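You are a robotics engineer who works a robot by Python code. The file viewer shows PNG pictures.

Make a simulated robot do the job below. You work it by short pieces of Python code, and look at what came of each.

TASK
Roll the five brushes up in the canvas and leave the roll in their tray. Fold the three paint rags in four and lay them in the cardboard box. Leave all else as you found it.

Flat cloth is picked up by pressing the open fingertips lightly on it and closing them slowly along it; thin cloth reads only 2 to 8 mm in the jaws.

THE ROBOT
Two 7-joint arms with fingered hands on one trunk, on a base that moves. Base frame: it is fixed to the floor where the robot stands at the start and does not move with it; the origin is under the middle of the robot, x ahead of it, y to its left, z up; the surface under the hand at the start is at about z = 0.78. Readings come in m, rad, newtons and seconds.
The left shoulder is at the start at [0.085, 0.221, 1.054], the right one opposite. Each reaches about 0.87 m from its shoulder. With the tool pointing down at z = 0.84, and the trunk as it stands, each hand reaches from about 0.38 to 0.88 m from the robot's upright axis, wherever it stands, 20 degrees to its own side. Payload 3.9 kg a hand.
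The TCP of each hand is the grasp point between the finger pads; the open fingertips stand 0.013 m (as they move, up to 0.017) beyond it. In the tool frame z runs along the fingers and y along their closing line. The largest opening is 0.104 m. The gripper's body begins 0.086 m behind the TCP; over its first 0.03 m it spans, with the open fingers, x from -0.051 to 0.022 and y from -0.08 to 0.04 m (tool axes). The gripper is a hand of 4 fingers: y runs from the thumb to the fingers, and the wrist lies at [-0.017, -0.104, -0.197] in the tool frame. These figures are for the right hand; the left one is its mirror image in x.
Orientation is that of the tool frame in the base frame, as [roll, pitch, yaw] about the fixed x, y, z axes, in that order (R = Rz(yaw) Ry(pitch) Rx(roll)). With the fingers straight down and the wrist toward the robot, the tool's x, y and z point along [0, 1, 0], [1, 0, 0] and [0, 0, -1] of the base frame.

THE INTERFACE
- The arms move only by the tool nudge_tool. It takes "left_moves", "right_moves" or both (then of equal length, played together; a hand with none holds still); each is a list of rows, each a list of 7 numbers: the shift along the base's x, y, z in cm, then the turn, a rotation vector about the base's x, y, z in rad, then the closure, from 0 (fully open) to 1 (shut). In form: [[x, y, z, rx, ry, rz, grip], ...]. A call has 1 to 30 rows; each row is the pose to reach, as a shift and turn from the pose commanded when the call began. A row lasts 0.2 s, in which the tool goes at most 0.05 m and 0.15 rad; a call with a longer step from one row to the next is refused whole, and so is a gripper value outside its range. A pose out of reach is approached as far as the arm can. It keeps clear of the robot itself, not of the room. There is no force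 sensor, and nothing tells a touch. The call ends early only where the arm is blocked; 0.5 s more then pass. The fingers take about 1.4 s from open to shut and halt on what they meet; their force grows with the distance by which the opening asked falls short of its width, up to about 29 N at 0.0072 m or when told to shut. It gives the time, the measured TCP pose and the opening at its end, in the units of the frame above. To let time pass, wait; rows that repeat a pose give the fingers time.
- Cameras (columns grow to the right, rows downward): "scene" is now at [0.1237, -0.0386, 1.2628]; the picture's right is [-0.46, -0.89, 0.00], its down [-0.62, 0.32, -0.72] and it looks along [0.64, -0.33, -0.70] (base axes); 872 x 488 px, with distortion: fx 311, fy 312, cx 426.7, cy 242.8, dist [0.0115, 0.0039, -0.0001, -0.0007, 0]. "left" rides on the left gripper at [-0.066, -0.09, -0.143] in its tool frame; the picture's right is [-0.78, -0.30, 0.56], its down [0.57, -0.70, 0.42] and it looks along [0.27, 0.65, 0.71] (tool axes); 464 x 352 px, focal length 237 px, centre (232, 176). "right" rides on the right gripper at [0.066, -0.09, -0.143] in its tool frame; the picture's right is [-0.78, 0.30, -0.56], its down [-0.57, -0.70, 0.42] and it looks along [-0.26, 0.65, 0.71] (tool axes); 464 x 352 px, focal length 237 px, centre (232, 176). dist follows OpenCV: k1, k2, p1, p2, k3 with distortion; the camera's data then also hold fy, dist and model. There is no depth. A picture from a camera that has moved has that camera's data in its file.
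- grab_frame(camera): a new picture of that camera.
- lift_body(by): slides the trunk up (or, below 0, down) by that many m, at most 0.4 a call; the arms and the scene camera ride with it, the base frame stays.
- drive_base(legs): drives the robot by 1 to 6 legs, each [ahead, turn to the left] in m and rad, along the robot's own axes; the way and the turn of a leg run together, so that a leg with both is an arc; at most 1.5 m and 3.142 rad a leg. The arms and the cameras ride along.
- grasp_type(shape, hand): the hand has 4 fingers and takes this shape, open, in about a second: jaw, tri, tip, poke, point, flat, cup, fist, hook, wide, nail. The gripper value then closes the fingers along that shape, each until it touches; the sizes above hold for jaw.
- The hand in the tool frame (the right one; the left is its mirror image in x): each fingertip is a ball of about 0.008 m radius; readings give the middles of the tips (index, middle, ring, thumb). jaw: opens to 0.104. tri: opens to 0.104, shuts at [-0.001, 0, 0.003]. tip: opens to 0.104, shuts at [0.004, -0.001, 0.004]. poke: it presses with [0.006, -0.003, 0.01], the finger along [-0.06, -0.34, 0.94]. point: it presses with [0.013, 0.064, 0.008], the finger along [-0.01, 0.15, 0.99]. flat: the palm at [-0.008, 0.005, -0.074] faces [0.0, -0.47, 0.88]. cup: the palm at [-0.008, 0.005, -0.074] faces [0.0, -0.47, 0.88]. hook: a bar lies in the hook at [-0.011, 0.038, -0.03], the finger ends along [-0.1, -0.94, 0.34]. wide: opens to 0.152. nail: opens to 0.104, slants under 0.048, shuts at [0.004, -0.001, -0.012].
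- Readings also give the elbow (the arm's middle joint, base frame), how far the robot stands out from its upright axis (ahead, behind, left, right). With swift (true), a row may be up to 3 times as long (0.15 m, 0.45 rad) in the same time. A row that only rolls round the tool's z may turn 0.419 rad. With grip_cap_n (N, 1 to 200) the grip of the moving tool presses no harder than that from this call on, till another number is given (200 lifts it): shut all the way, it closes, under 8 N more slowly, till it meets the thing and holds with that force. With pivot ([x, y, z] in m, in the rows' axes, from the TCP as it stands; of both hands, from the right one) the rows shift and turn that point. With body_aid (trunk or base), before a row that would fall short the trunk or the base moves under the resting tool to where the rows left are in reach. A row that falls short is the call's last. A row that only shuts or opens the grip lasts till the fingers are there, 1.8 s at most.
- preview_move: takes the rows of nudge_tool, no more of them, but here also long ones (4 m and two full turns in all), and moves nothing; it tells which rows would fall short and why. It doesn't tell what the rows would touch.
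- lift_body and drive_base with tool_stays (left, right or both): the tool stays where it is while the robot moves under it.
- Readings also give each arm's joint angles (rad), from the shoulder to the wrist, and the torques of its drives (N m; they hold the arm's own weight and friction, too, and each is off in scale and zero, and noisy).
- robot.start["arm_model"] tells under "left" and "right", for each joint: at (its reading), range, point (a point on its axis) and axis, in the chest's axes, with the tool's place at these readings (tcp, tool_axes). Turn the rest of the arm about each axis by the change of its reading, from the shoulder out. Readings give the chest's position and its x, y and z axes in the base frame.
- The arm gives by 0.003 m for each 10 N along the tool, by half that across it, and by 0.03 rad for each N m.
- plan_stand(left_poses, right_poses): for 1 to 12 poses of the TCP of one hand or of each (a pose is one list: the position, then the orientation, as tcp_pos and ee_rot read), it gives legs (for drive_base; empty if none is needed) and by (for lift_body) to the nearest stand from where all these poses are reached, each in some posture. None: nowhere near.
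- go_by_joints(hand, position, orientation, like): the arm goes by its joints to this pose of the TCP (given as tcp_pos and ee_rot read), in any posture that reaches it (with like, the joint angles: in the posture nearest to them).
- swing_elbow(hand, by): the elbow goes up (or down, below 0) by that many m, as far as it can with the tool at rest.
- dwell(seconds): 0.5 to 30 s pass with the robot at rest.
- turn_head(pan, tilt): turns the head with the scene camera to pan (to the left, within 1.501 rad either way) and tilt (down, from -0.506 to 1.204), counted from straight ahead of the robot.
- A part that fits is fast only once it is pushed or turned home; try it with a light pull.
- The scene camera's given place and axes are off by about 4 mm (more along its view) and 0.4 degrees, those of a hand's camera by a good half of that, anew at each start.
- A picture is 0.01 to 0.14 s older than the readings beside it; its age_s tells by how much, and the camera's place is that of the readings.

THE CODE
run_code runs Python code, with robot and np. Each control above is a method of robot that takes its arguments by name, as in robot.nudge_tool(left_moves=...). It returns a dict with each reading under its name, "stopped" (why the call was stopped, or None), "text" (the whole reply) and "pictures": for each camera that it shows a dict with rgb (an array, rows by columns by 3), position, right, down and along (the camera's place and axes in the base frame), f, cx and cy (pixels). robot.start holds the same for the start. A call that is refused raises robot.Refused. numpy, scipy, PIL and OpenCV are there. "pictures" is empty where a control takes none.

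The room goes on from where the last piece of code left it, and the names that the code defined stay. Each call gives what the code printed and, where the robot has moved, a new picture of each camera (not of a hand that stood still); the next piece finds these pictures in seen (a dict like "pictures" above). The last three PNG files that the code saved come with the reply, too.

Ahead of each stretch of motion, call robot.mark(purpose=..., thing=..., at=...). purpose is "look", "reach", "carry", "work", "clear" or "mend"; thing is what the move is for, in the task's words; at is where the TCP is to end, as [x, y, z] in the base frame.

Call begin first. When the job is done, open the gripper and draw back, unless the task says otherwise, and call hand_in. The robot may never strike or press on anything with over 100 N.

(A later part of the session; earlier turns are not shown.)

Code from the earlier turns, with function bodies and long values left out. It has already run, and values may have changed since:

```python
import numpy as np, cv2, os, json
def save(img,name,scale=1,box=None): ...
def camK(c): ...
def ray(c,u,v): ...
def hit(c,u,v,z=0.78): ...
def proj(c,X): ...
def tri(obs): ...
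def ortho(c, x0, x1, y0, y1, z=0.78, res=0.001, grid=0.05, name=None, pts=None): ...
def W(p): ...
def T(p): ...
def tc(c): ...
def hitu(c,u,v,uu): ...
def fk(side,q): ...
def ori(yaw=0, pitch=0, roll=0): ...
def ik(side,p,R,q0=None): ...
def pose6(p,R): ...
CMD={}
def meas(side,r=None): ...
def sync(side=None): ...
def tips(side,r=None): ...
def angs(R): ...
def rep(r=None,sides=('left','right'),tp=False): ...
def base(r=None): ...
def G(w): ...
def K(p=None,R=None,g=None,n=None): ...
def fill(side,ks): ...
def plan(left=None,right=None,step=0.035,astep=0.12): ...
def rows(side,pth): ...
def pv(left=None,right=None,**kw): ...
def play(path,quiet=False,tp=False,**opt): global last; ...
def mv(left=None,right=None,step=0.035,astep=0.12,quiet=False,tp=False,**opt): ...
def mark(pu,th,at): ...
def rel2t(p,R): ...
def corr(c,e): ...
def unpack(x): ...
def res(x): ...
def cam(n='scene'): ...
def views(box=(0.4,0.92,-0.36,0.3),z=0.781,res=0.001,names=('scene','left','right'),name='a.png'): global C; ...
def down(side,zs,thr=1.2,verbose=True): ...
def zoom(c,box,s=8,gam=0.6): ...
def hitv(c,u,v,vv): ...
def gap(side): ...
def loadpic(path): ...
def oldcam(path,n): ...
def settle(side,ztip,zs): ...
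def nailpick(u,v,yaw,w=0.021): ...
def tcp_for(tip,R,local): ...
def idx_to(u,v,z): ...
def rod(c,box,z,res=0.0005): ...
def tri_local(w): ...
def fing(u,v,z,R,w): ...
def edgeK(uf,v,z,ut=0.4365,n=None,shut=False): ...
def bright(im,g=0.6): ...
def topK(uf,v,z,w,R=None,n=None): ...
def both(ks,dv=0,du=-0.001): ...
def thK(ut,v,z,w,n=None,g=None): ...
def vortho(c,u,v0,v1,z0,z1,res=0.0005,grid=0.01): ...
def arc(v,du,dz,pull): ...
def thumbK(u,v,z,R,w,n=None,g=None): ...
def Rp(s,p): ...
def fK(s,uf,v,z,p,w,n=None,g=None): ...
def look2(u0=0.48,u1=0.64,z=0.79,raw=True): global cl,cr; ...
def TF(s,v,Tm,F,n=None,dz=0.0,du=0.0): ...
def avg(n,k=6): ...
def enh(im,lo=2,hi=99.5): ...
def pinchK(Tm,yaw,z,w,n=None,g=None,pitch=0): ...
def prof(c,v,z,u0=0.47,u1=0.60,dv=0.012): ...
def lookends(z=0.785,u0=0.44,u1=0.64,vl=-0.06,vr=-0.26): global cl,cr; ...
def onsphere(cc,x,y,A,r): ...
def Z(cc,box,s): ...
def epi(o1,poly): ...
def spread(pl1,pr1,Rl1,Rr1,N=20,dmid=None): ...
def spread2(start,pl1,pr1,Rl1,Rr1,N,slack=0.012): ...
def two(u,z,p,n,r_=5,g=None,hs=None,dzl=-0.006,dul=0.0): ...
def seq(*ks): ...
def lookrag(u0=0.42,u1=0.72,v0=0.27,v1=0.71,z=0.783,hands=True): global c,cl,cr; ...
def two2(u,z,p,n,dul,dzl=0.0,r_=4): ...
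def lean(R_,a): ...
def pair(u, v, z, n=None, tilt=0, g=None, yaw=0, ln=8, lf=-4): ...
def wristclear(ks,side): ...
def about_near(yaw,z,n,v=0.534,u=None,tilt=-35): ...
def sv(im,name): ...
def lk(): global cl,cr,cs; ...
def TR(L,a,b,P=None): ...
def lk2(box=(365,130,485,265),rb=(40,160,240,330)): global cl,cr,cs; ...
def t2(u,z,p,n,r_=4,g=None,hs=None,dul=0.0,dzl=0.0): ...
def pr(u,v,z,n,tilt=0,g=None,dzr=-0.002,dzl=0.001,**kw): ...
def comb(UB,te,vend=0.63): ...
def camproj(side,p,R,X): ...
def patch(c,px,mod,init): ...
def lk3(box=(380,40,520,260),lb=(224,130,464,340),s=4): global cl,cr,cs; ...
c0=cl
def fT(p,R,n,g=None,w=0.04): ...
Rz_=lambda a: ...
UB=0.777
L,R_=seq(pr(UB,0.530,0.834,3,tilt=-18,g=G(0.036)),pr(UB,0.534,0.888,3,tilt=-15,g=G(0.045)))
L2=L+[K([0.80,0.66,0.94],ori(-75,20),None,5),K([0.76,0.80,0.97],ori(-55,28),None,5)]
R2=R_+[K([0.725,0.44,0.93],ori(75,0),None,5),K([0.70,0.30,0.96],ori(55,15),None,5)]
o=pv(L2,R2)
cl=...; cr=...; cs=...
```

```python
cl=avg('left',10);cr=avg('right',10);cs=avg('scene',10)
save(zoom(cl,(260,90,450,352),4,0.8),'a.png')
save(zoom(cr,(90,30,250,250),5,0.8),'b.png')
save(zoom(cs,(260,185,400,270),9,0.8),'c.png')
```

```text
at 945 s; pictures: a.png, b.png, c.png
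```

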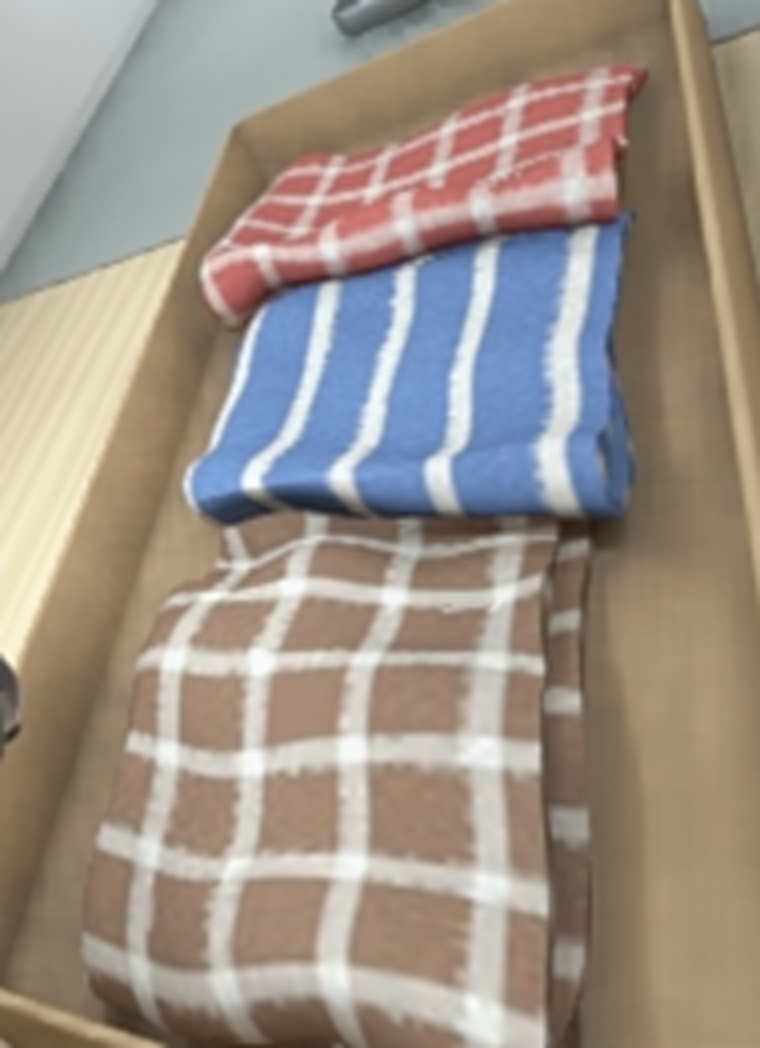

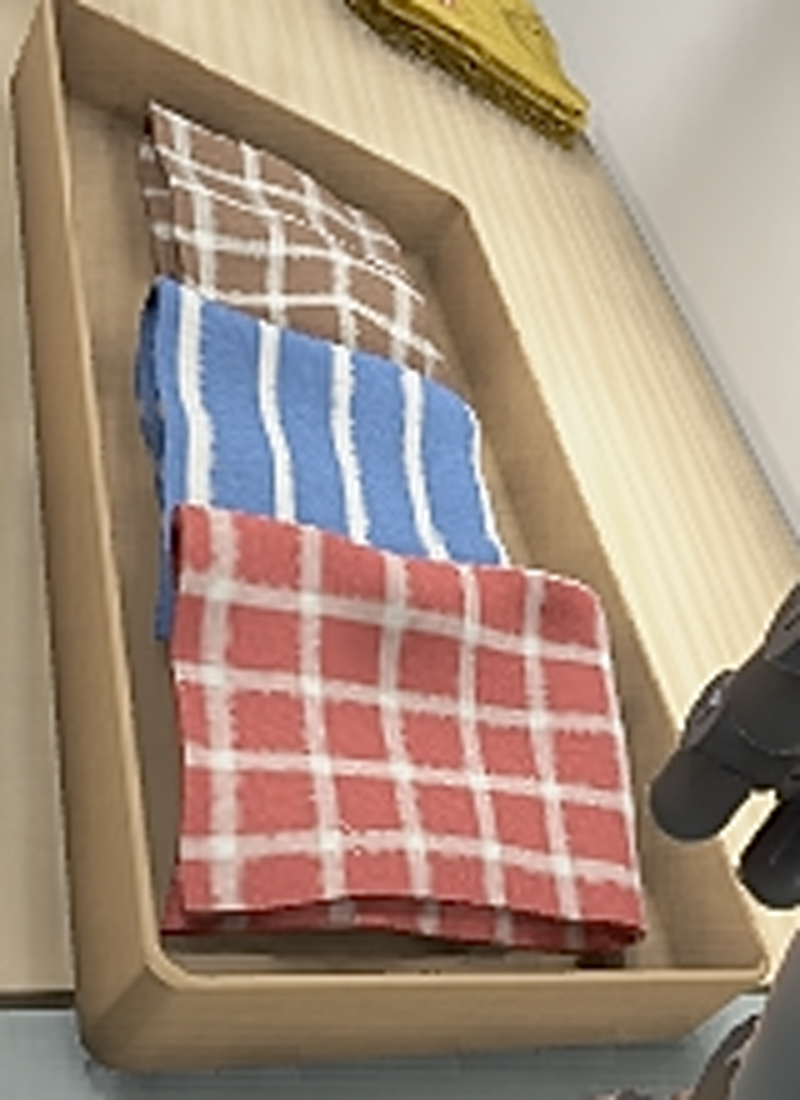

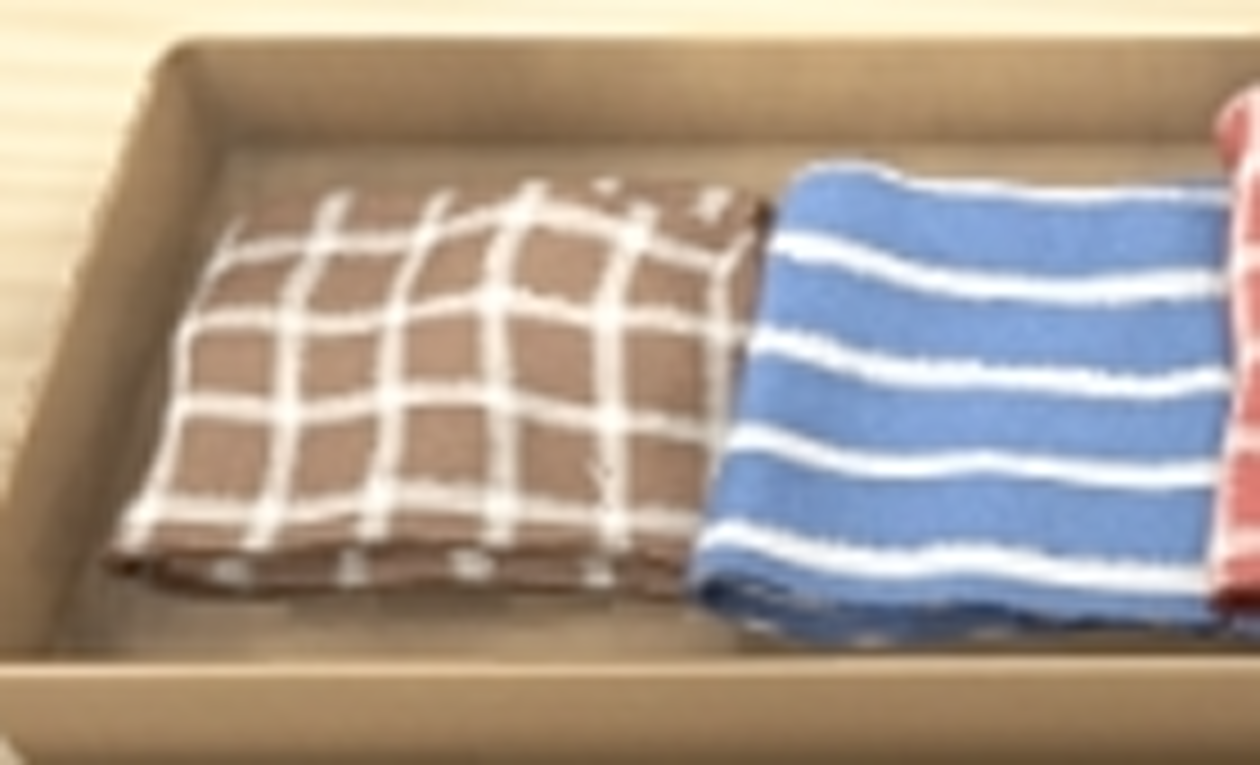

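```python
a=Z(cs,(260,185,400,270),9); b=Z(cl,(260,90,450,352),4)
S={'A':[(142,515),(268,515),(380,494),(503,500),(614,515)],'B':[(180,406),(283,410),(391,396),(500,396),(613,420),(718,435)],'C':[(187,327),(289,320),(394,316),(494,297),(607,314),(718,326)],'D':[(218,262),(312,244),(417,240),(516,212),(630,240),(722,268)]}
Lf={'A':[(478,1015),(490,890),(483,752),(487,662),(500,598)],'B':[(333,978),(346,870),(353,750),(362,660),(395,596),(407,543)],'C':[(222,985),(238,865),(252,760),(260,660),(295,584),(308,545)],'D':[(140,972),(147,855),(163,755),(173,658),(205,596),(238,565)]}
for k in S:
    print(k,[ (tri([a(*p),b(*q)])[0].round(3).tolist(),round(tri([a(*p),b(*q)])[1][0],4)) for p,q in zip(S[k],Lf[k])])
# blue top at its crease, for comparison
for p,q in [((725,530),(555,470)),((745,437),(440,470)),((765,340),(345,470)),((785,242),(255,480))]: print('blue',tri([a(*p),b(*q)]))
# near edge of brown's lower layer
for p,q in [((232,572),(568,960)),((352,568),(570,825)),((470,565),(563,700)),((598,572),(565,622))]: print('low',tri([a(*p),b(*q)]))
```

```text
A [([0.721, 0.807, 0.814], 0.0008), ([0.724, 0.779, 0.809], 0.0003), ([0.725, 0.749, 0.815], 0.0008), ([0.728, 0.721, 0.81], 0.0005), ([0.729, 0.695, 0.802], 0.0004)]
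B [([0.753, 0.807, 0.814], 0.001), ([0.754, 0.782, 0.812], 0.0003), ([0.755, 0.753, 0.817], 0.0006), ([0.757, 0.725, 0.816], 0.0), ([0.755, 0.698, 0.809], 0.0003), ([0.756, 0.673, 0.802], 0.0005)]
C [([0.781, 0.814, 0.811], 0.0011), ([0.782, 0.786, 0.814], 0.0008), ([0.783, 0.758, 0.816], 0.0001), ([0.783, 0.731, 0.823], 0.0004), ([0.78, 0.701, 0.821], 0.0006), ([0.786, 0.676, 0.809], 0.0004)]
D [([0.809, 0.815, 0.805], 0.001), ([0.81, 0.788, 0.813], 0.0002), ([0.811, 0.759, 0.815], 0.0009), ([0.813, 0.731, 0.824], 0.0001), ([0.812, 0.702, 0.816], 0.0014), ([0.812, 0.68, 0.804], 0.0011)]
blue (array([0.7127, 0.6609, 0.8164]), [0.0017500887060756646, 0.001750088706075901])
blue (array([0.7411, 0.6595, 0.8194]), [0.00028906255976061425, 0.00028906255976051716])
blue (array([0.7693, 0.658 , 0.8233]), [0.0004107988187003793, 0.00041079881870030957])
blue (array([0.8017, 0.6576, 0.824 ]), [0.0006759080957355294, 0.0006759080957355987])
low (array([0.7111, 0.7873, 0.8013]), [0.0004943387491908707, 0.000494338749190865])
low (array([0.7118, 0.7576, 0.8015]), [0.0010672293060401562, 0.0010672293060402978])
low (array([0.7123, 0.7272, 0.8036]), [0.00029185617208082133, 0.0002918561720810553])
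low (array([0.7156, 0.698 , 0.7954]), [0.0006552304432669802, 0.000655230443266911])
at 945 s; pictures: none, as the robot has not moved
```

```python
save(zoom(cs,(370,185,480,270),10,0.8),'a.png')
save(zoom(cr,(110,120,230,230),8,0.8),'b.png')
save(zoom(cs,(520,190,700,265),7,0.8),'c.png')
```

```text
at 945 s; pictures: a.png, b.png, c.png
```

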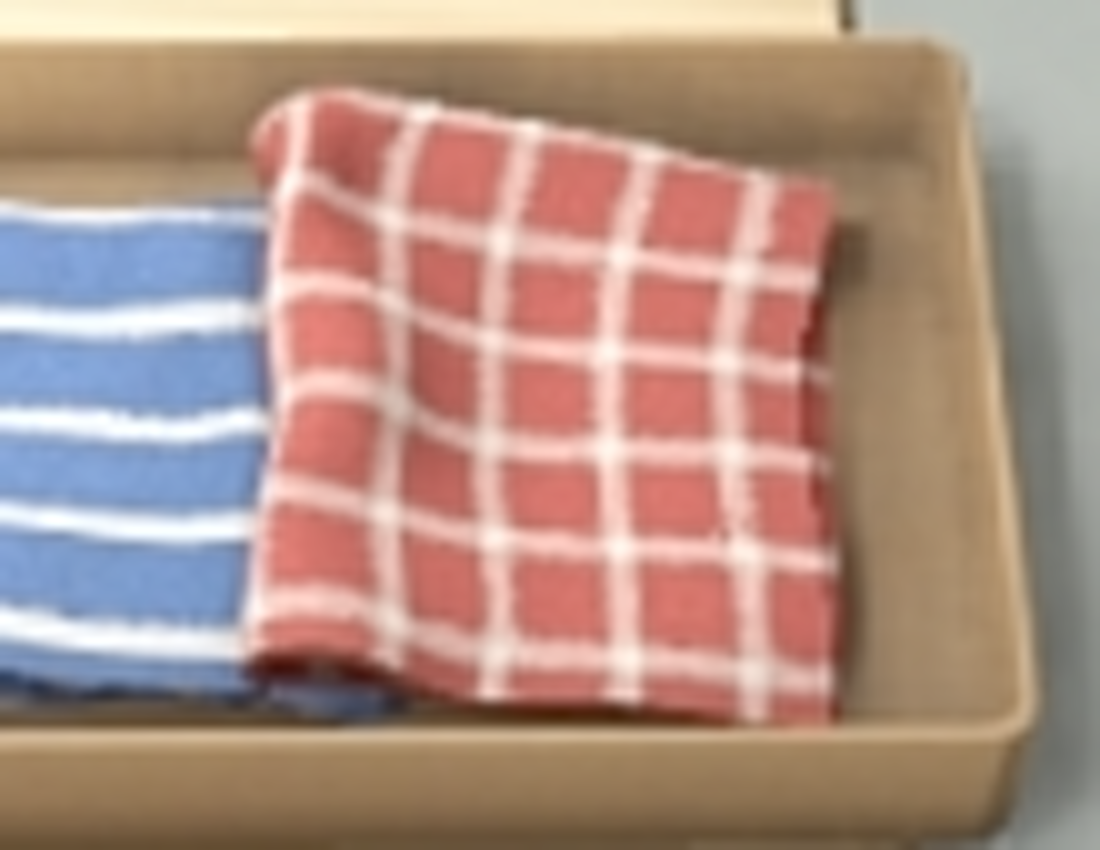

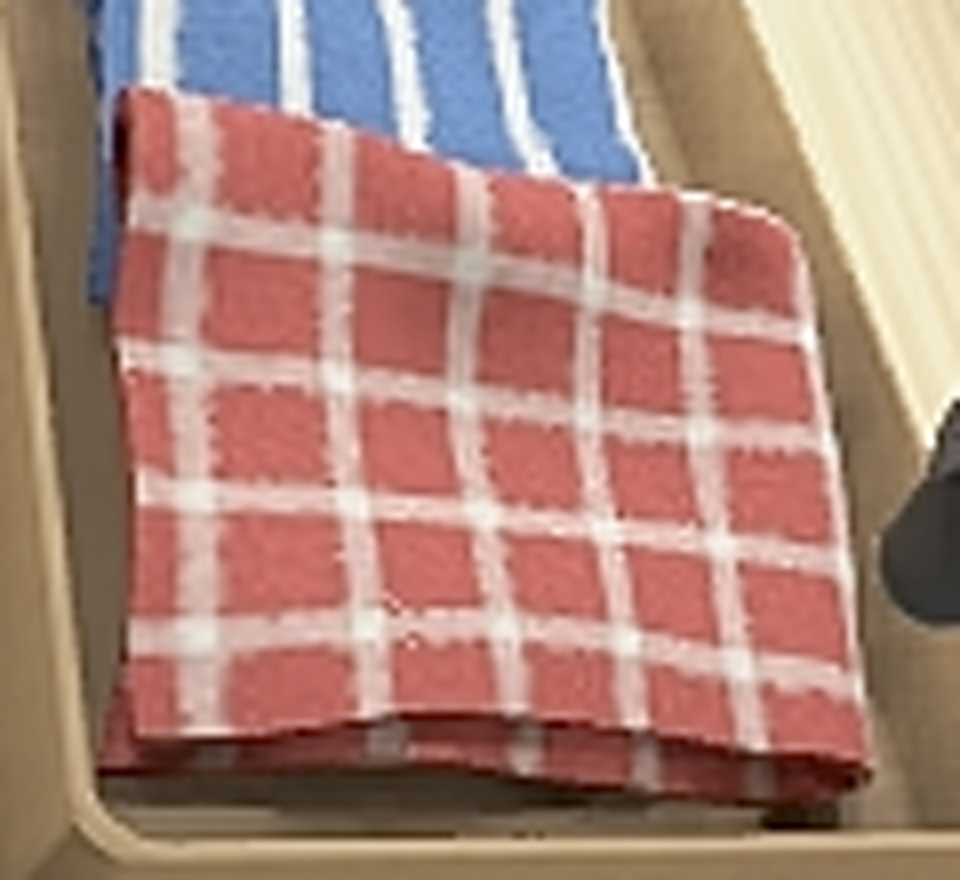

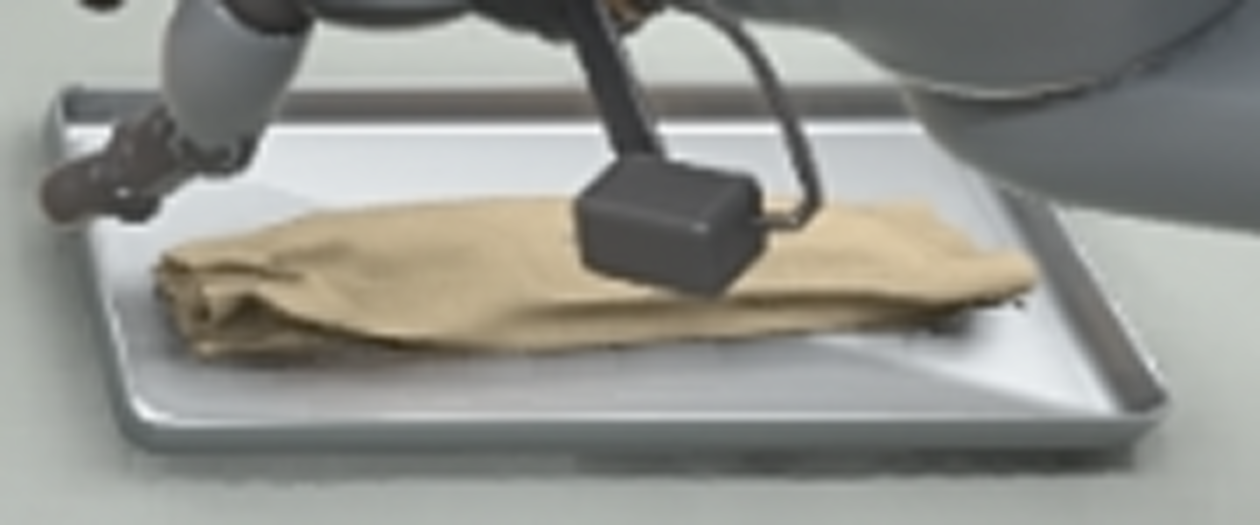

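```python
a=Z(cs,(370,185,480,270),10); b=Z(cr,(110,120,230,230),8)
S=[[(390,625),(497,655),(622,657),(755,675)],[(388,513),(492,540),(618,548),(743,552)],[(398,405),(488,450),(610,447),(732,450)],[(398,305),(492,343),(607,352),(725,362)],[(392,220),(500,243),(618,260),(740,275)]]
Rr=[[(190,222),(185,360),(198,495),(200,638)],[(335,245),(338,380),(350,503),(370,625)],[(472,270),(462,400),(482,515),(505,630)],[(592,295),(587,420),(602,535),(627,647)],[(692,312),(700,432),(720,547),(740,668)]]
for s,r in zip(S,Rr): print([tri([a(*p),b(*q)])[0].round(3).tolist() for p,q in zip(s,r)])
for p,q in [((835,188),(868,765)),((330,92),(790,225)),((420,108),(810,330))]: print(tri([a(*p),b(*q)]))
c=Z(cl,(260,90,450,352),4)
for p,q in [((262,610),(575,190)),((275,490),(483,205)),((280,388),(405,220)),((280,290),(332,243)),((298,185),(262,255))]: print('crease',tri([a(*p),c(*q)]))
```

```text
[[0.705, 0.507, 0.818], [0.707, 0.484, 0.804], [0.709, 0.456, 0.8], [0.706, 0.425, 0.797]]
[[0.735, 0.509, 0.819], [0.738, 0.486, 0.805], [0.738, 0.456, 0.803], [0.736, 0.427, 0.803]]
[[0.764, 0.507, 0.823], [0.767, 0.487, 0.803], [0.767, 0.458, 0.802], [0.765, 0.429, 0.803]]
[[0.794, 0.509, 0.822], [0.797, 0.487, 0.805], [0.798, 0.459, 0.8], [0.796, 0.43, 0.8]]
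[[0.822, 0.511, 0.822], [0.825, 0.485, 0.81], [0.825, 0.456, 0.805], [0.823, 0.426, 0.802]]
(array([0.8485, 0.401 , 0.8043]), [0.00017680826867357192, 0.00017680826867363621])
(array([0.8419, 0.5257, 0.844 ]), [0.00019350916614345077, 0.00019350916614380913])
(array([0.8495, 0.5047, 0.8314]), [7.240919803882026e-05, 7.240919803883575e-05])
crease (array([0.7055, 0.5354, 0.8228]), [0.00010713371398413446, 0.00010713371398411684])
crease (array([0.7343, 0.5339, 0.8276]), [0.0004401710377289695, 0.00044017103772908136])
crease (array([0.7609, 0.534 , 0.8315]), [0.0001692066420845363, 0.00016920664208455589])
crease (array([0.7898, 0.5356, 0.8323]), [1.9369550543398736e-05, 1.9369550543410025e-05])
crease (array([0.8203, 0.5328, 0.8353]), [0.00018527639031089017, 0.00018527639031081202])
at 945 s; pictures: none, as the robot has not moved
```

```python
import os
cams=[(k,v) for k,v in globals().items() if isinstance(v,dict) and 'rgb' in v]
print([(k,v['rgb'].shape[:2],np.round(v['position'],2).tolist()) for k,v in cams])
fs=sorted([f for f in os.listdir('.') if f.endswith('.png')],key=os.path.getmtime); print(fs)
save(robot.start['pictures']['scene']['rgb'],'a.png',scale=1.6)
```

```text
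[('Lc', (352, 464), [0.52, 0.05, 1.07]), ('S2', (488, 872), [0.13, 0.03, 1.27]), ('s2', (488, 872), [0.12, 0.06, 1.27]), ('S3', (488, 872), [0.11, -0.01, 1.24]), ('S4', (488, 872), [0.11, 0.01, 1.39]), ('S5', (488, 872), [0.11, 0.01, 1.39]), ('R5', (352, 464), [0.4, -0.14, 1.03]), ('L5', (352, 464), [0.38, -0.07, 1.03]), ('S6', (488, 872), [0.26, 0.02, 1.41]), ('R6', (352, 464), [0.49, -0.2, 1.03]), ('L6', (352, 464), [0.49, -0.13, 1.03]), ('La', (352, 464), [0.68, -0.08, 0.99]), ('Lb', (352, 464), [0.69, -0.08, 0.93]), ('cl', (352, 464), [0.62, 0.88, 1.05]), ('cr', (352, 464), [0.57, 0.24, 1.08]), ('c0', (352, 464), [0.51, 0.8, 1.04]), ('cs', (488, 872), [0.31, 0.47, 1.39]), ('cr0', (352, 464), [0.52, 0.13, 1.07])]
['s.png', 'r.png', 'l.png', 'o2.png', 'o.png', 'h.png', 'z0.png', 'z3.png', 'z2.png', 'z1.png', 'a.png', 'b.png', 'c.png']
at 945 s; pictures: a.png
```

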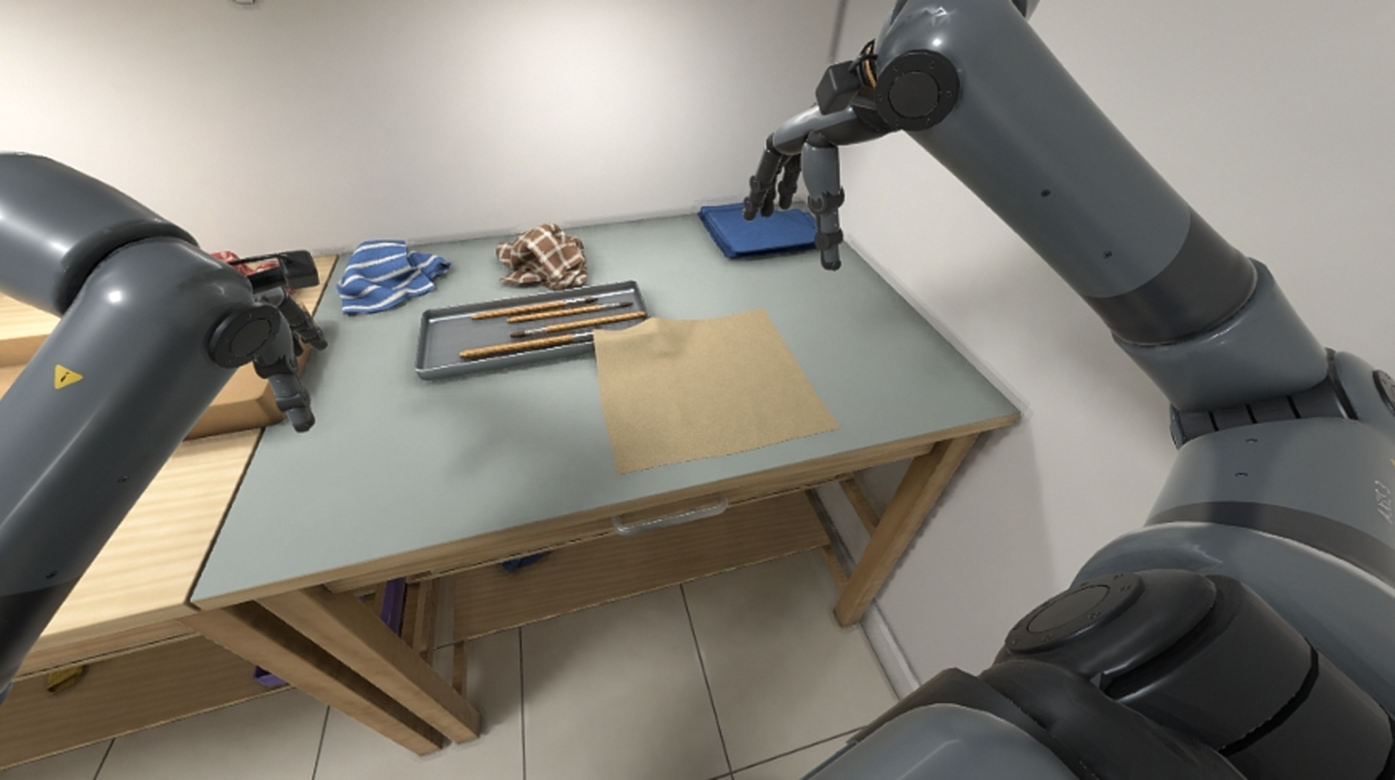

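```python
save(bright(c0['rgb']),'a.png',scale=2.5)
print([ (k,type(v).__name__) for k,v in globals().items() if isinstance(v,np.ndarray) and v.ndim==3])
```

```text
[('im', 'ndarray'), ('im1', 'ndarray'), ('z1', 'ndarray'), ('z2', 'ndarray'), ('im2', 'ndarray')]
at 945 s; pictures: a.png
```

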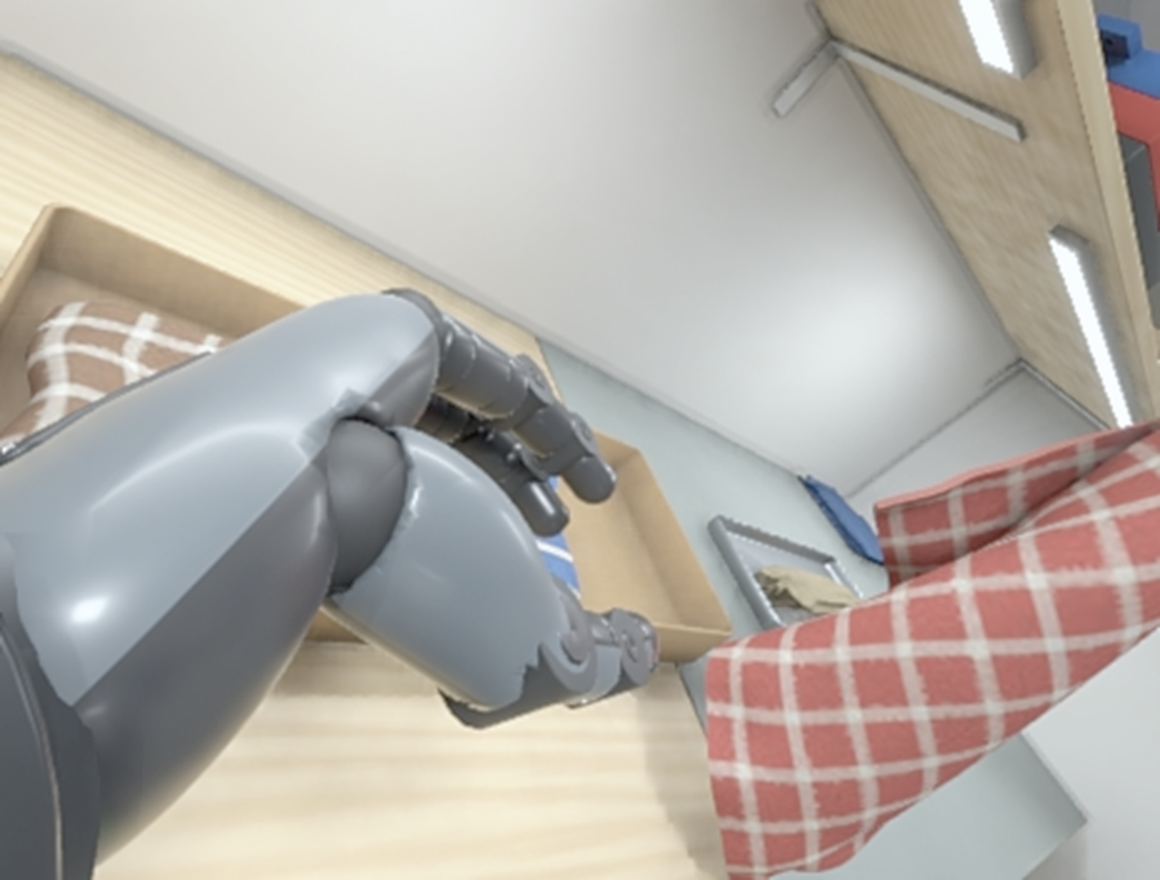

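```python
g=G(0.06)
Rr=ori(20,0)
R_=[K([0.75,0.43,0.89],ori(30,6),g,5),K([0.772,0.456,0.835],Rr,g,4),K([0.772,0.456,0.816],Rr,g,2),K([0.772,0.456,0.8105],Rr,g,2)]
o=pv(None,R_); print(wristclear(R_,'right').min())
if 'every row' in o['text']:
    mark('mend','red paint rag: slide it off the blue one',[0.772,0.436,0.8105])
    mv(None,R_,tp=True)
    cs=avg('scene');cr=avg('right')
    save(cs['rgb'],'a.png',scale=5,box=(340,150,530,290))
```

```text
every row is in reach
right fingertips at the last pose, as now bent (base frame): [[0.883, 0.288, 0.805], [0.885, 0.267, 0.805], [0.851, 0.244, 0.863], [0.823, 0.27, 0.806]]
0.236
right tcp [0.7722 0.4582 0.8122] err mm [0.2 2.2 1.7] ypr [20.2  0.4  0.2] w 0.0598 elbow [0.56 0.2  1.26]
   tips [[0.8036, 0.4811, 0.8078], [0.8119, 0.4612, 0.8079], [0.7753, 0.4267, 0.8656], [0.7355, 0.4449, 0.8083]] 
   q [1.752, 0.628, -2.335, 1.745, 0.414, -0.485, 2.098] tau [15.0, 4.22, 5.67, -1.73, -0.42, -0.07, -0.17]
at 948 s; pictures: scene, right, a.png
```

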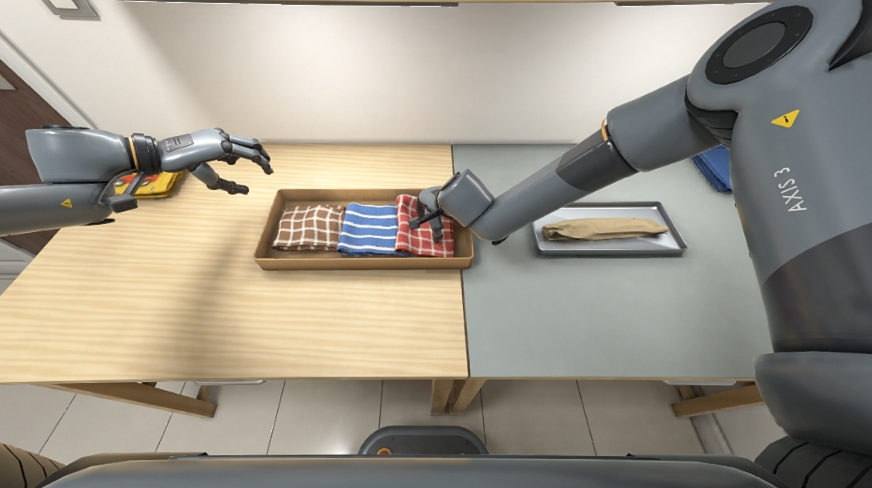

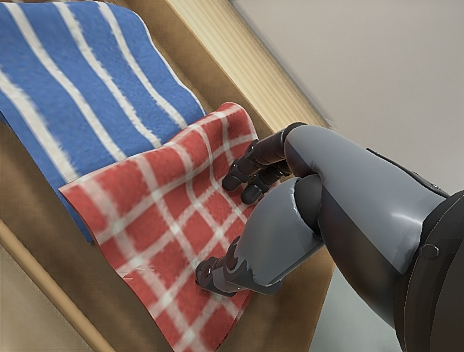

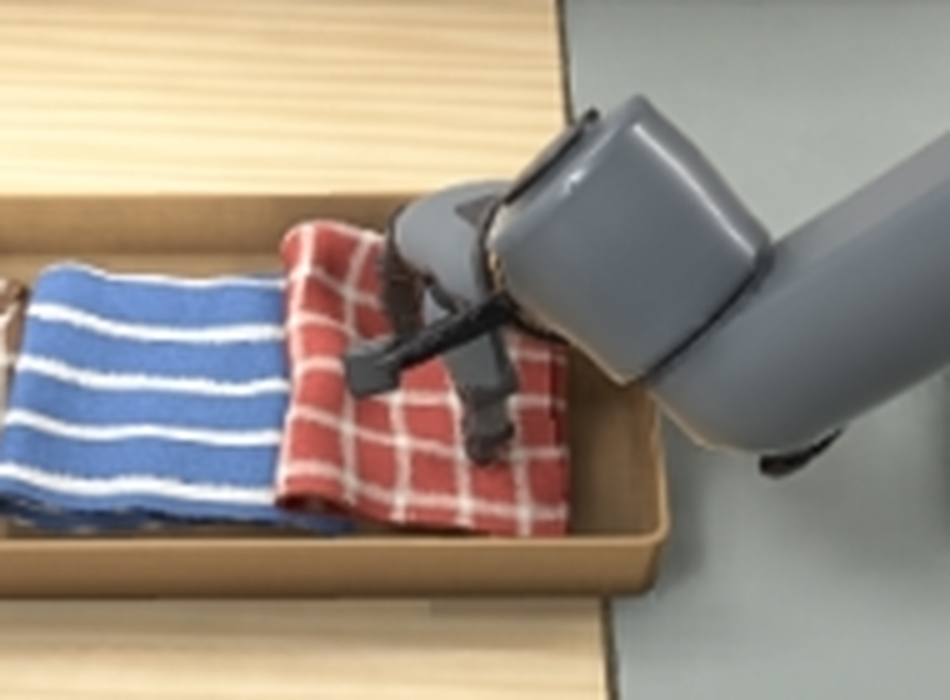

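```python
mv(None,[K([0.772,0.433,0.810],Rr,g,5)],tp=True)
cs=avg('scene');cr=avg('right')
save(cs['rgb'],'a.png',scale=5,box=(340,150,530,290))
save(bright(cr['rgb']),'b.png',scale=2)
```

```text
right tcp [0.7719 0.4359 0.8111] err mm [-0.1  2.9  1.1] ypr [20.3  0.4  0.3] w 0.0598 elbow [0.55 0.16 1.24]
   tips [[0.8033, 0.459, 0.8067], [0.8116, 0.4391, 0.8068], [0.7751, 0.4044, 0.8644], [0.7353, 0.4226, 0.8072]] 
   q [1.66, 0.745, -2.244, 1.782, 0.415, -0.522, 1.95] tau [14.87, 4.77, 5.14, -1.14, -0.22, -0.23, -0.28]
at 949 s; pictures: scene, right, a.png, b.png
```

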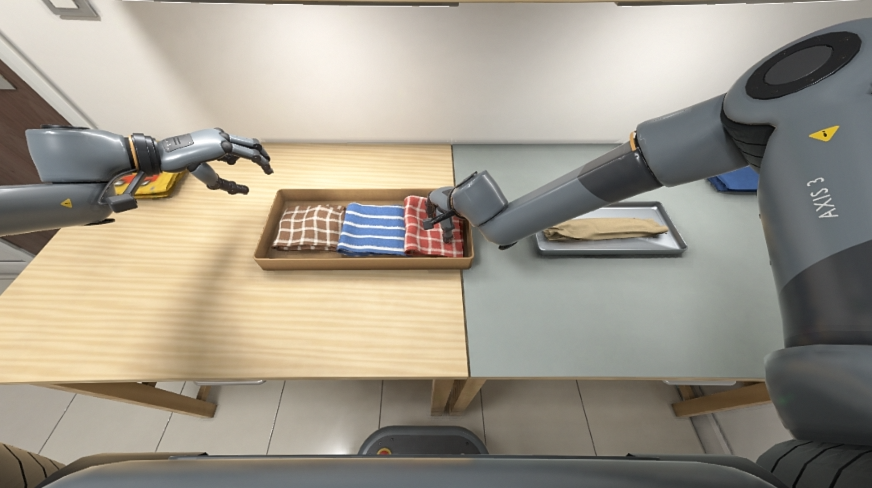

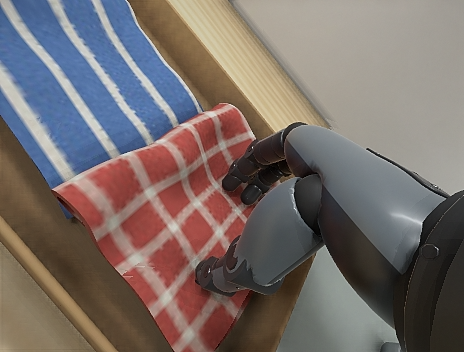

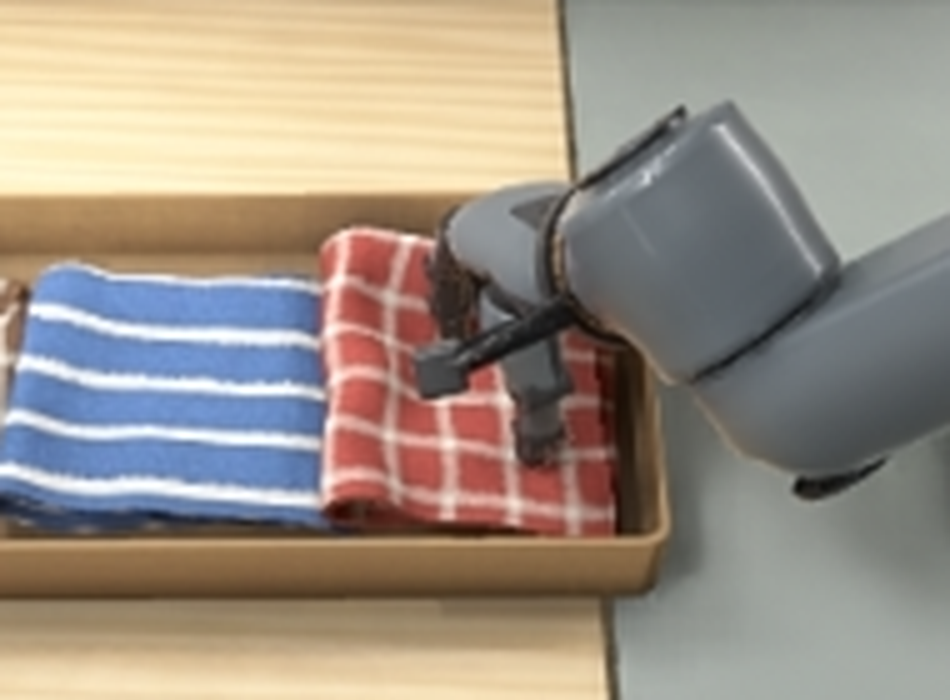

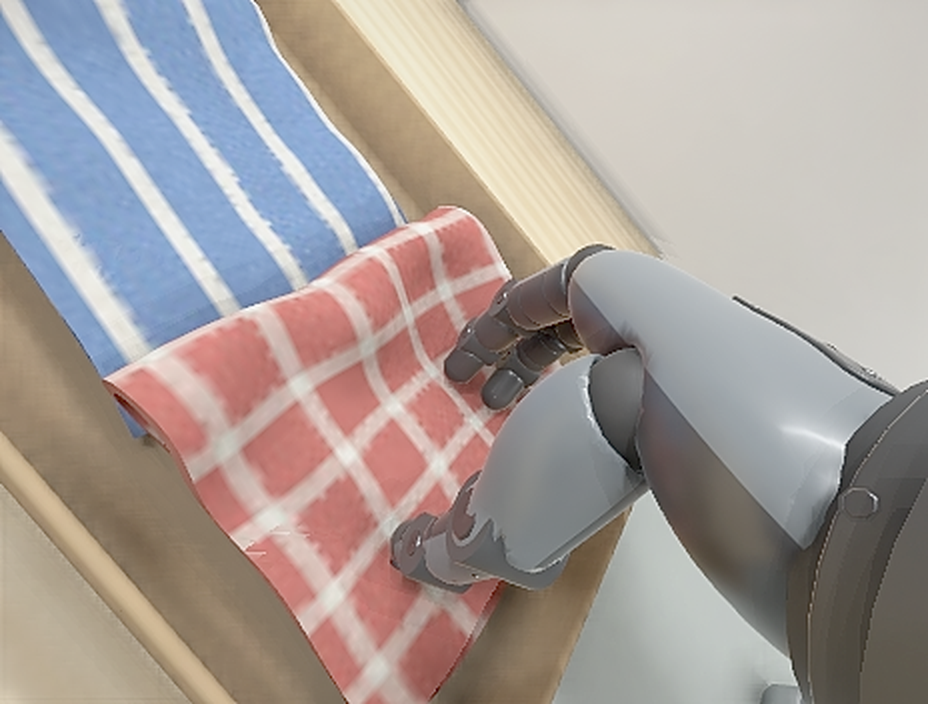

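```python
pl,Rl,gl=CMD['left']
R_=[K([0.772,0.435,0.865],Rr,g,3),K([0.70,0.36,0.94],ori(20,10),0.2,4),K([0.61,0.28,0.98],ori(20,20),0.0,4)]
L=[K([0.74,0.80,0.975],ori(-50,27),0.45,3),K([0.67,0.80,0.98],ori(-40,24),0.2,4),K([0.61,0.79,0.98],ori(-30,20),0.0,4)]
o=pv(L,R_); print(wristclear(R_,'right').min(),wristclear(L,'left').min())
if 'every row' in o['text']:
    mark('clear','paint rags in the cardboard box',[0.61,0.28,0.98])
    mv(L,R_)
    cs=avg('scene',10);cl=avg('left',10);cr=avg('right',10)
    save(cs['rgb'],'a.png',scale=3,box=(230,130,720,300))
    save(np.hstack([bright(cl['rgb'],0.8),bright(cr['rgb'],0.8)]),'b.png',scale=1.5)
    save(ortho(cs,0.64,0.92,0.33,0.88,z=0.80,res=0.0005,grid=0.02),'c.png')
```

```text
right hand would fall short: row 10, 11 (row 10: joint 3, 4 at its end (1 is at the shoulder); short by 0.031 m and 0.035 rad; another posture of the arm reaches the last pose; with body_aid the robot looks for a place from which the rows are in reach)
left fingertips at the last pose, as now bent (base frame): [[0.785, 0.607, 0.986], [0.8, 0.623, 0.986], [0.773, 0.674, 1.028], [0.75, 0.654, 0.966]]
right fingertips at the last pose, as now bent (base frame): [[0.693, 0.153, 0.988], [0.695, 0.132, 0.988], [0.636, 0.106, 1.027], [0.622, 0.134, 0.963]]
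0.225 0.22
at 949 s; pictures: scene
```

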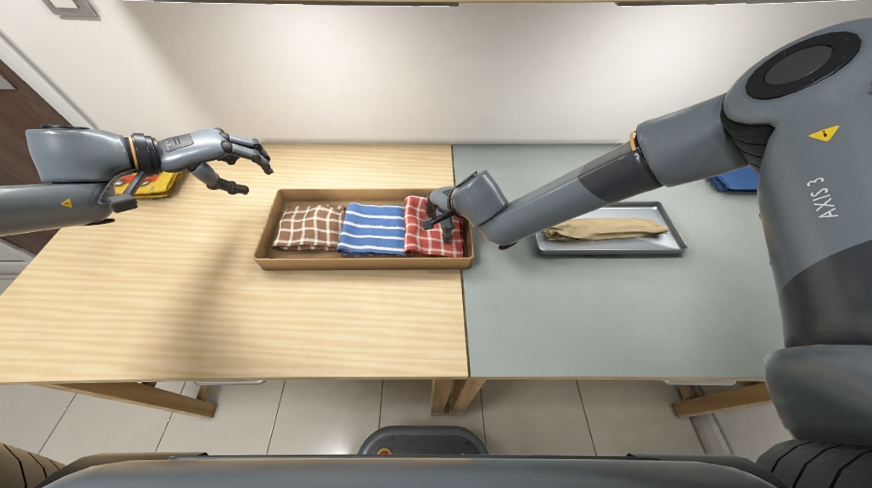

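```python
R_=[K([0.772,0.435,0.865],Rr,g,3),K([0.71,0.36,0.935],ori(25,5),0.2,4),K([0.635,0.28,0.97],ori(30,8),0.0,4)]
L=[K([0.74,0.80,0.975],ori(-50,25),0.45,3),K([0.69,0.80,0.975],ori(-42,18),0.2,4),K([0.635,0.80,0.975],ori(-35,12),0.0,4)]
o=pv(L,R_); print(wristclear(R_,'right').min(),wristclear(L,'left').min())
if 'every row' in o['text']:
    mark('clear','paint rags in the cardboard box',[0.635,0.28,0.97])
    mv(L,R_)
    cs=avg('scene',10);cl=avg('left',10);cr=avg('right',10)
    save(cs['rgb'],'a.png',scale=3,box=(230,130,720,300))
    save(np.hstack([bright(cl['rgb'],0.8),bright(cr['rgb'],0.8)]),'b.png',scale=1.5)
    save(ortho(cs,0.64,0.92,0.33,0.88,z=0.80,res=0.0005,grid=0.02),'c.png')
```

```text
right hand would fall short: row 11 (row 11: joint 3, 4 at its end (1 is at the shoulder); short by 0.024 m and 0.017 rad; another posture of the arm reaches the last pose; with body_aid the robot looks for a place from which the rows are in reach)
left fingertips at the last pose, as now bent (base frame): [[0.81, 0.61, 0.977], [0.825, 0.624, 0.977], [0.807, 0.673, 1.026], [0.777, 0.661, 0.965]]
right fingertips at the last pose, as now bent (base frame): [[0.715, 0.154, 0.97], [0.721, 0.134, 0.97], [0.677, 0.1, 1.021], [0.645, 0.122, 0.96]]
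0.225 0.218
at 949 s; pictures: scene
```

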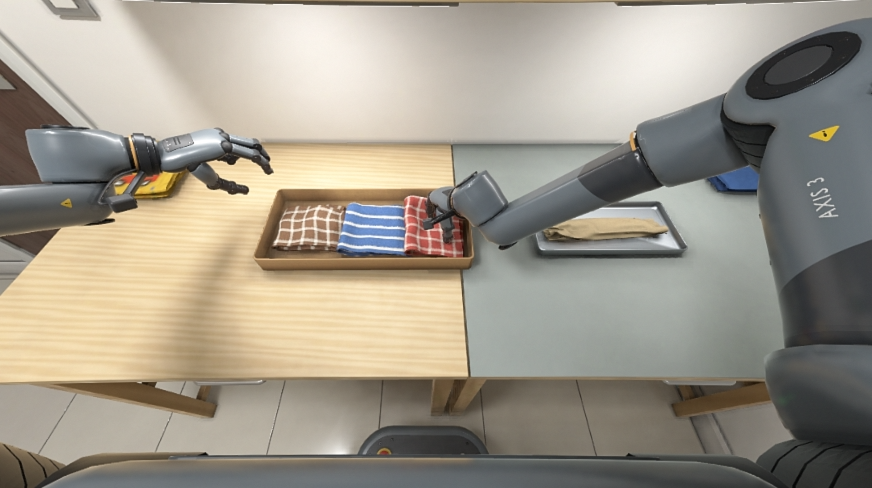

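```python
R_=[K([0.772,0.435,0.865],Rr,g,3),K([0.735,0.37,0.93],ori(28,4),0.2,4),K([0.69,0.30,0.965],ori(36,6),0.0,4)]
L=[K([0.75,0.80,0.972],ori(-52,26),0.45,3),K([0.72,0.805,0.975],ori(-46,20),0.2,4),K([0.68,0.81,0.975],ori(-40,14),0.0,4)]
o=pv(L,R_); print(wristclear(R_,'right').min(),wristclear(L,'left').min())
if 'every row' in o['text']:
    mark('clear','paint rags in the cardboard box',[0.69,0.30,0.965])
    mv(L,R_)
    cs=avg('scene',10);cl=avg('left',10);cr=avg('right',10)
    save(cs['rgb'],'a.png',scale=3,box=(230,130,720,300))
    save(np.hstack([bright(cl['rgb'],0.8),bright(cr['rgb'],0.8)]),'b.png',scale=1.5)
    save(ortho(cs,0.64,0.92,0.33,0.88,z=0.80,res=0.0005,grid=0.02),'c.png')
```

```text
every row is in reach
left fingertips at the last pose, as now bent (base frame): [[0.853, 0.609, 0.978], [0.87, 0.621, 0.978], [0.855, 0.673, 1.025], [0.825, 0.662, 0.964]]
right fingertips at the last pose, as now bent (base frame): [[0.771, 0.165, 0.964], [0.779, 0.145, 0.964], [0.74, 0.108, 1.017], [0.704, 0.125, 0.957]]
0.222 0.215
left tcp [0.6813 0.8098 0.9763] err mm [ 1.3 -0.2  1.3] ypr [-39.9  14.2  -0.1] w 0.0991 elbow [0.27 0.97 1.28]
right tcp [0.6895 0.2997 0.9637] err mm [-0.5 -0.3 -1.3] ypr [36.4  6.1  0.1] w 0.0991 elbow [ 0.37 -0.    1.3 ]
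at 952 s; pictures: scene, right, left, a.png, b.png, c.png
```

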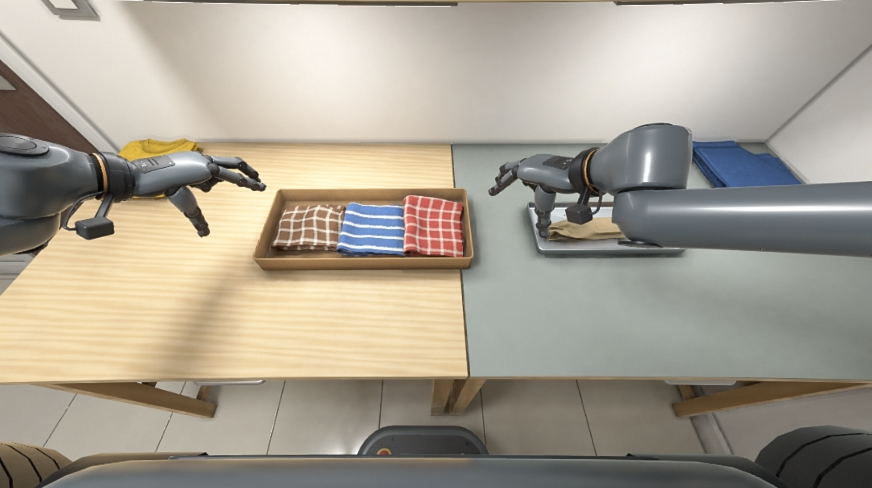

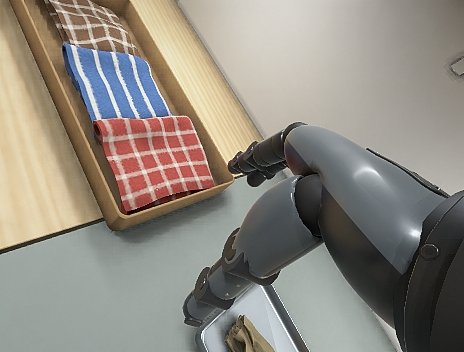

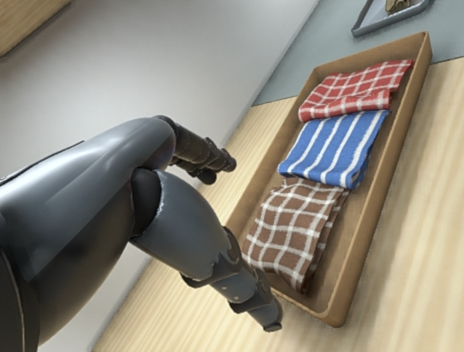

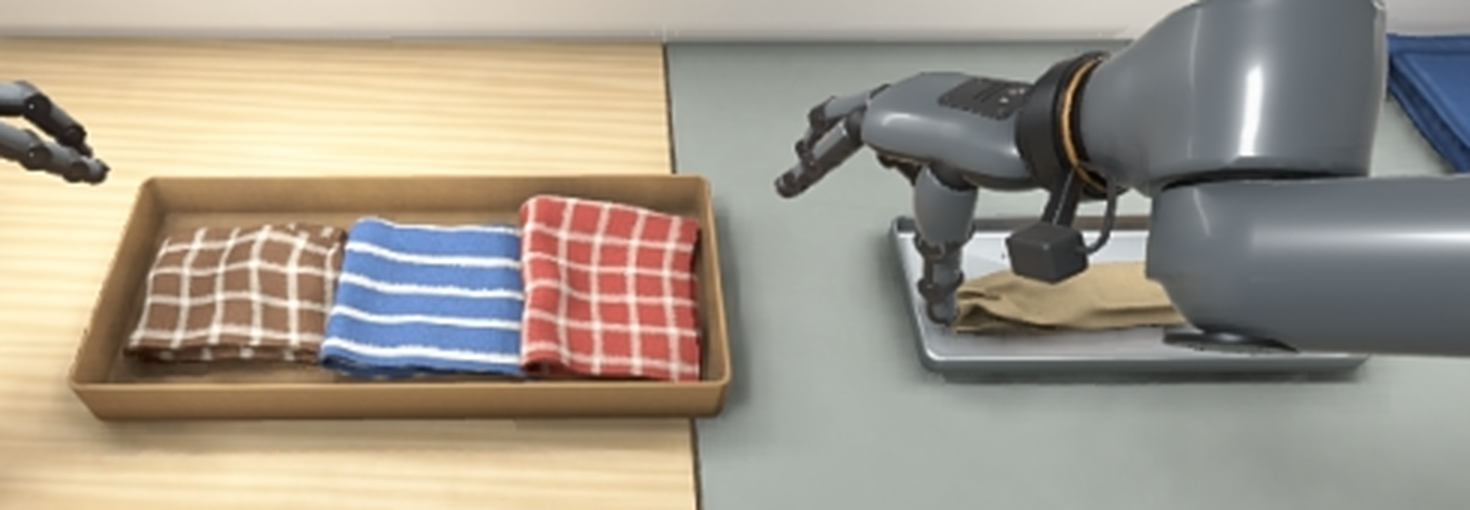

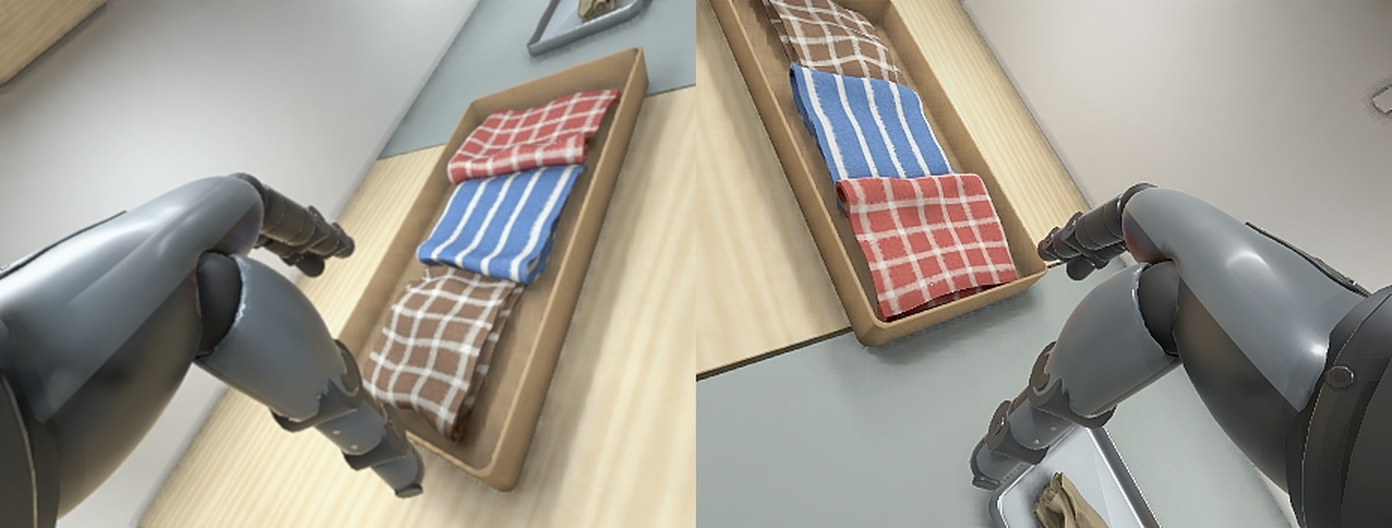

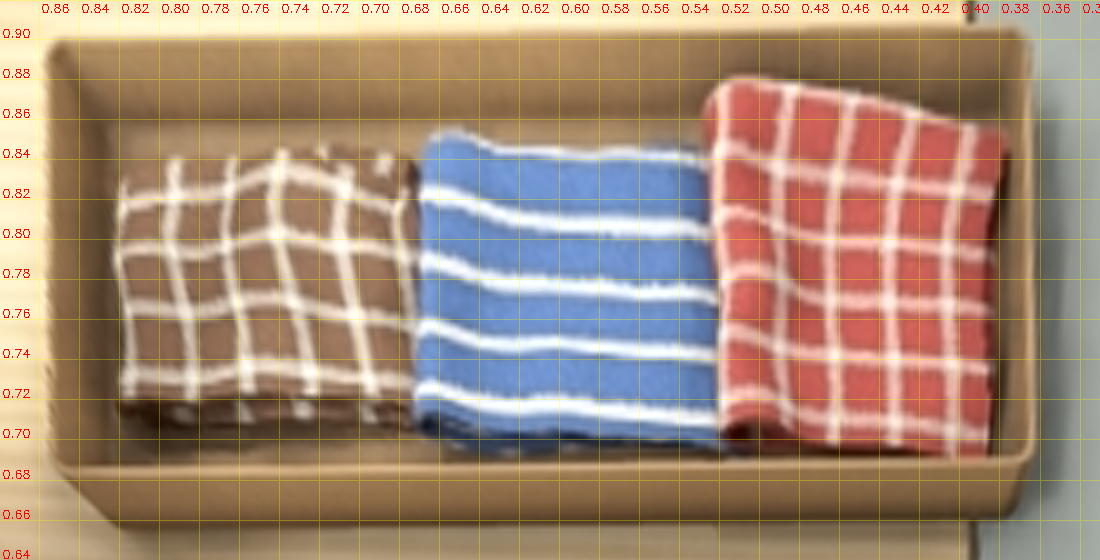

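```python
save(zoom(cl,(230,150,380,310),7,0.6),'a.png')
save(zoom(cr,(190,280,320,352),8,0.7),'b.png')
save(ortho(cl,0.66,0.88,0.62,0.86,z=0.795,res=0.00025,grid=0.02),'c.png')
```

```text
at 952 s; pictures: a.png, b.png, c.png
```

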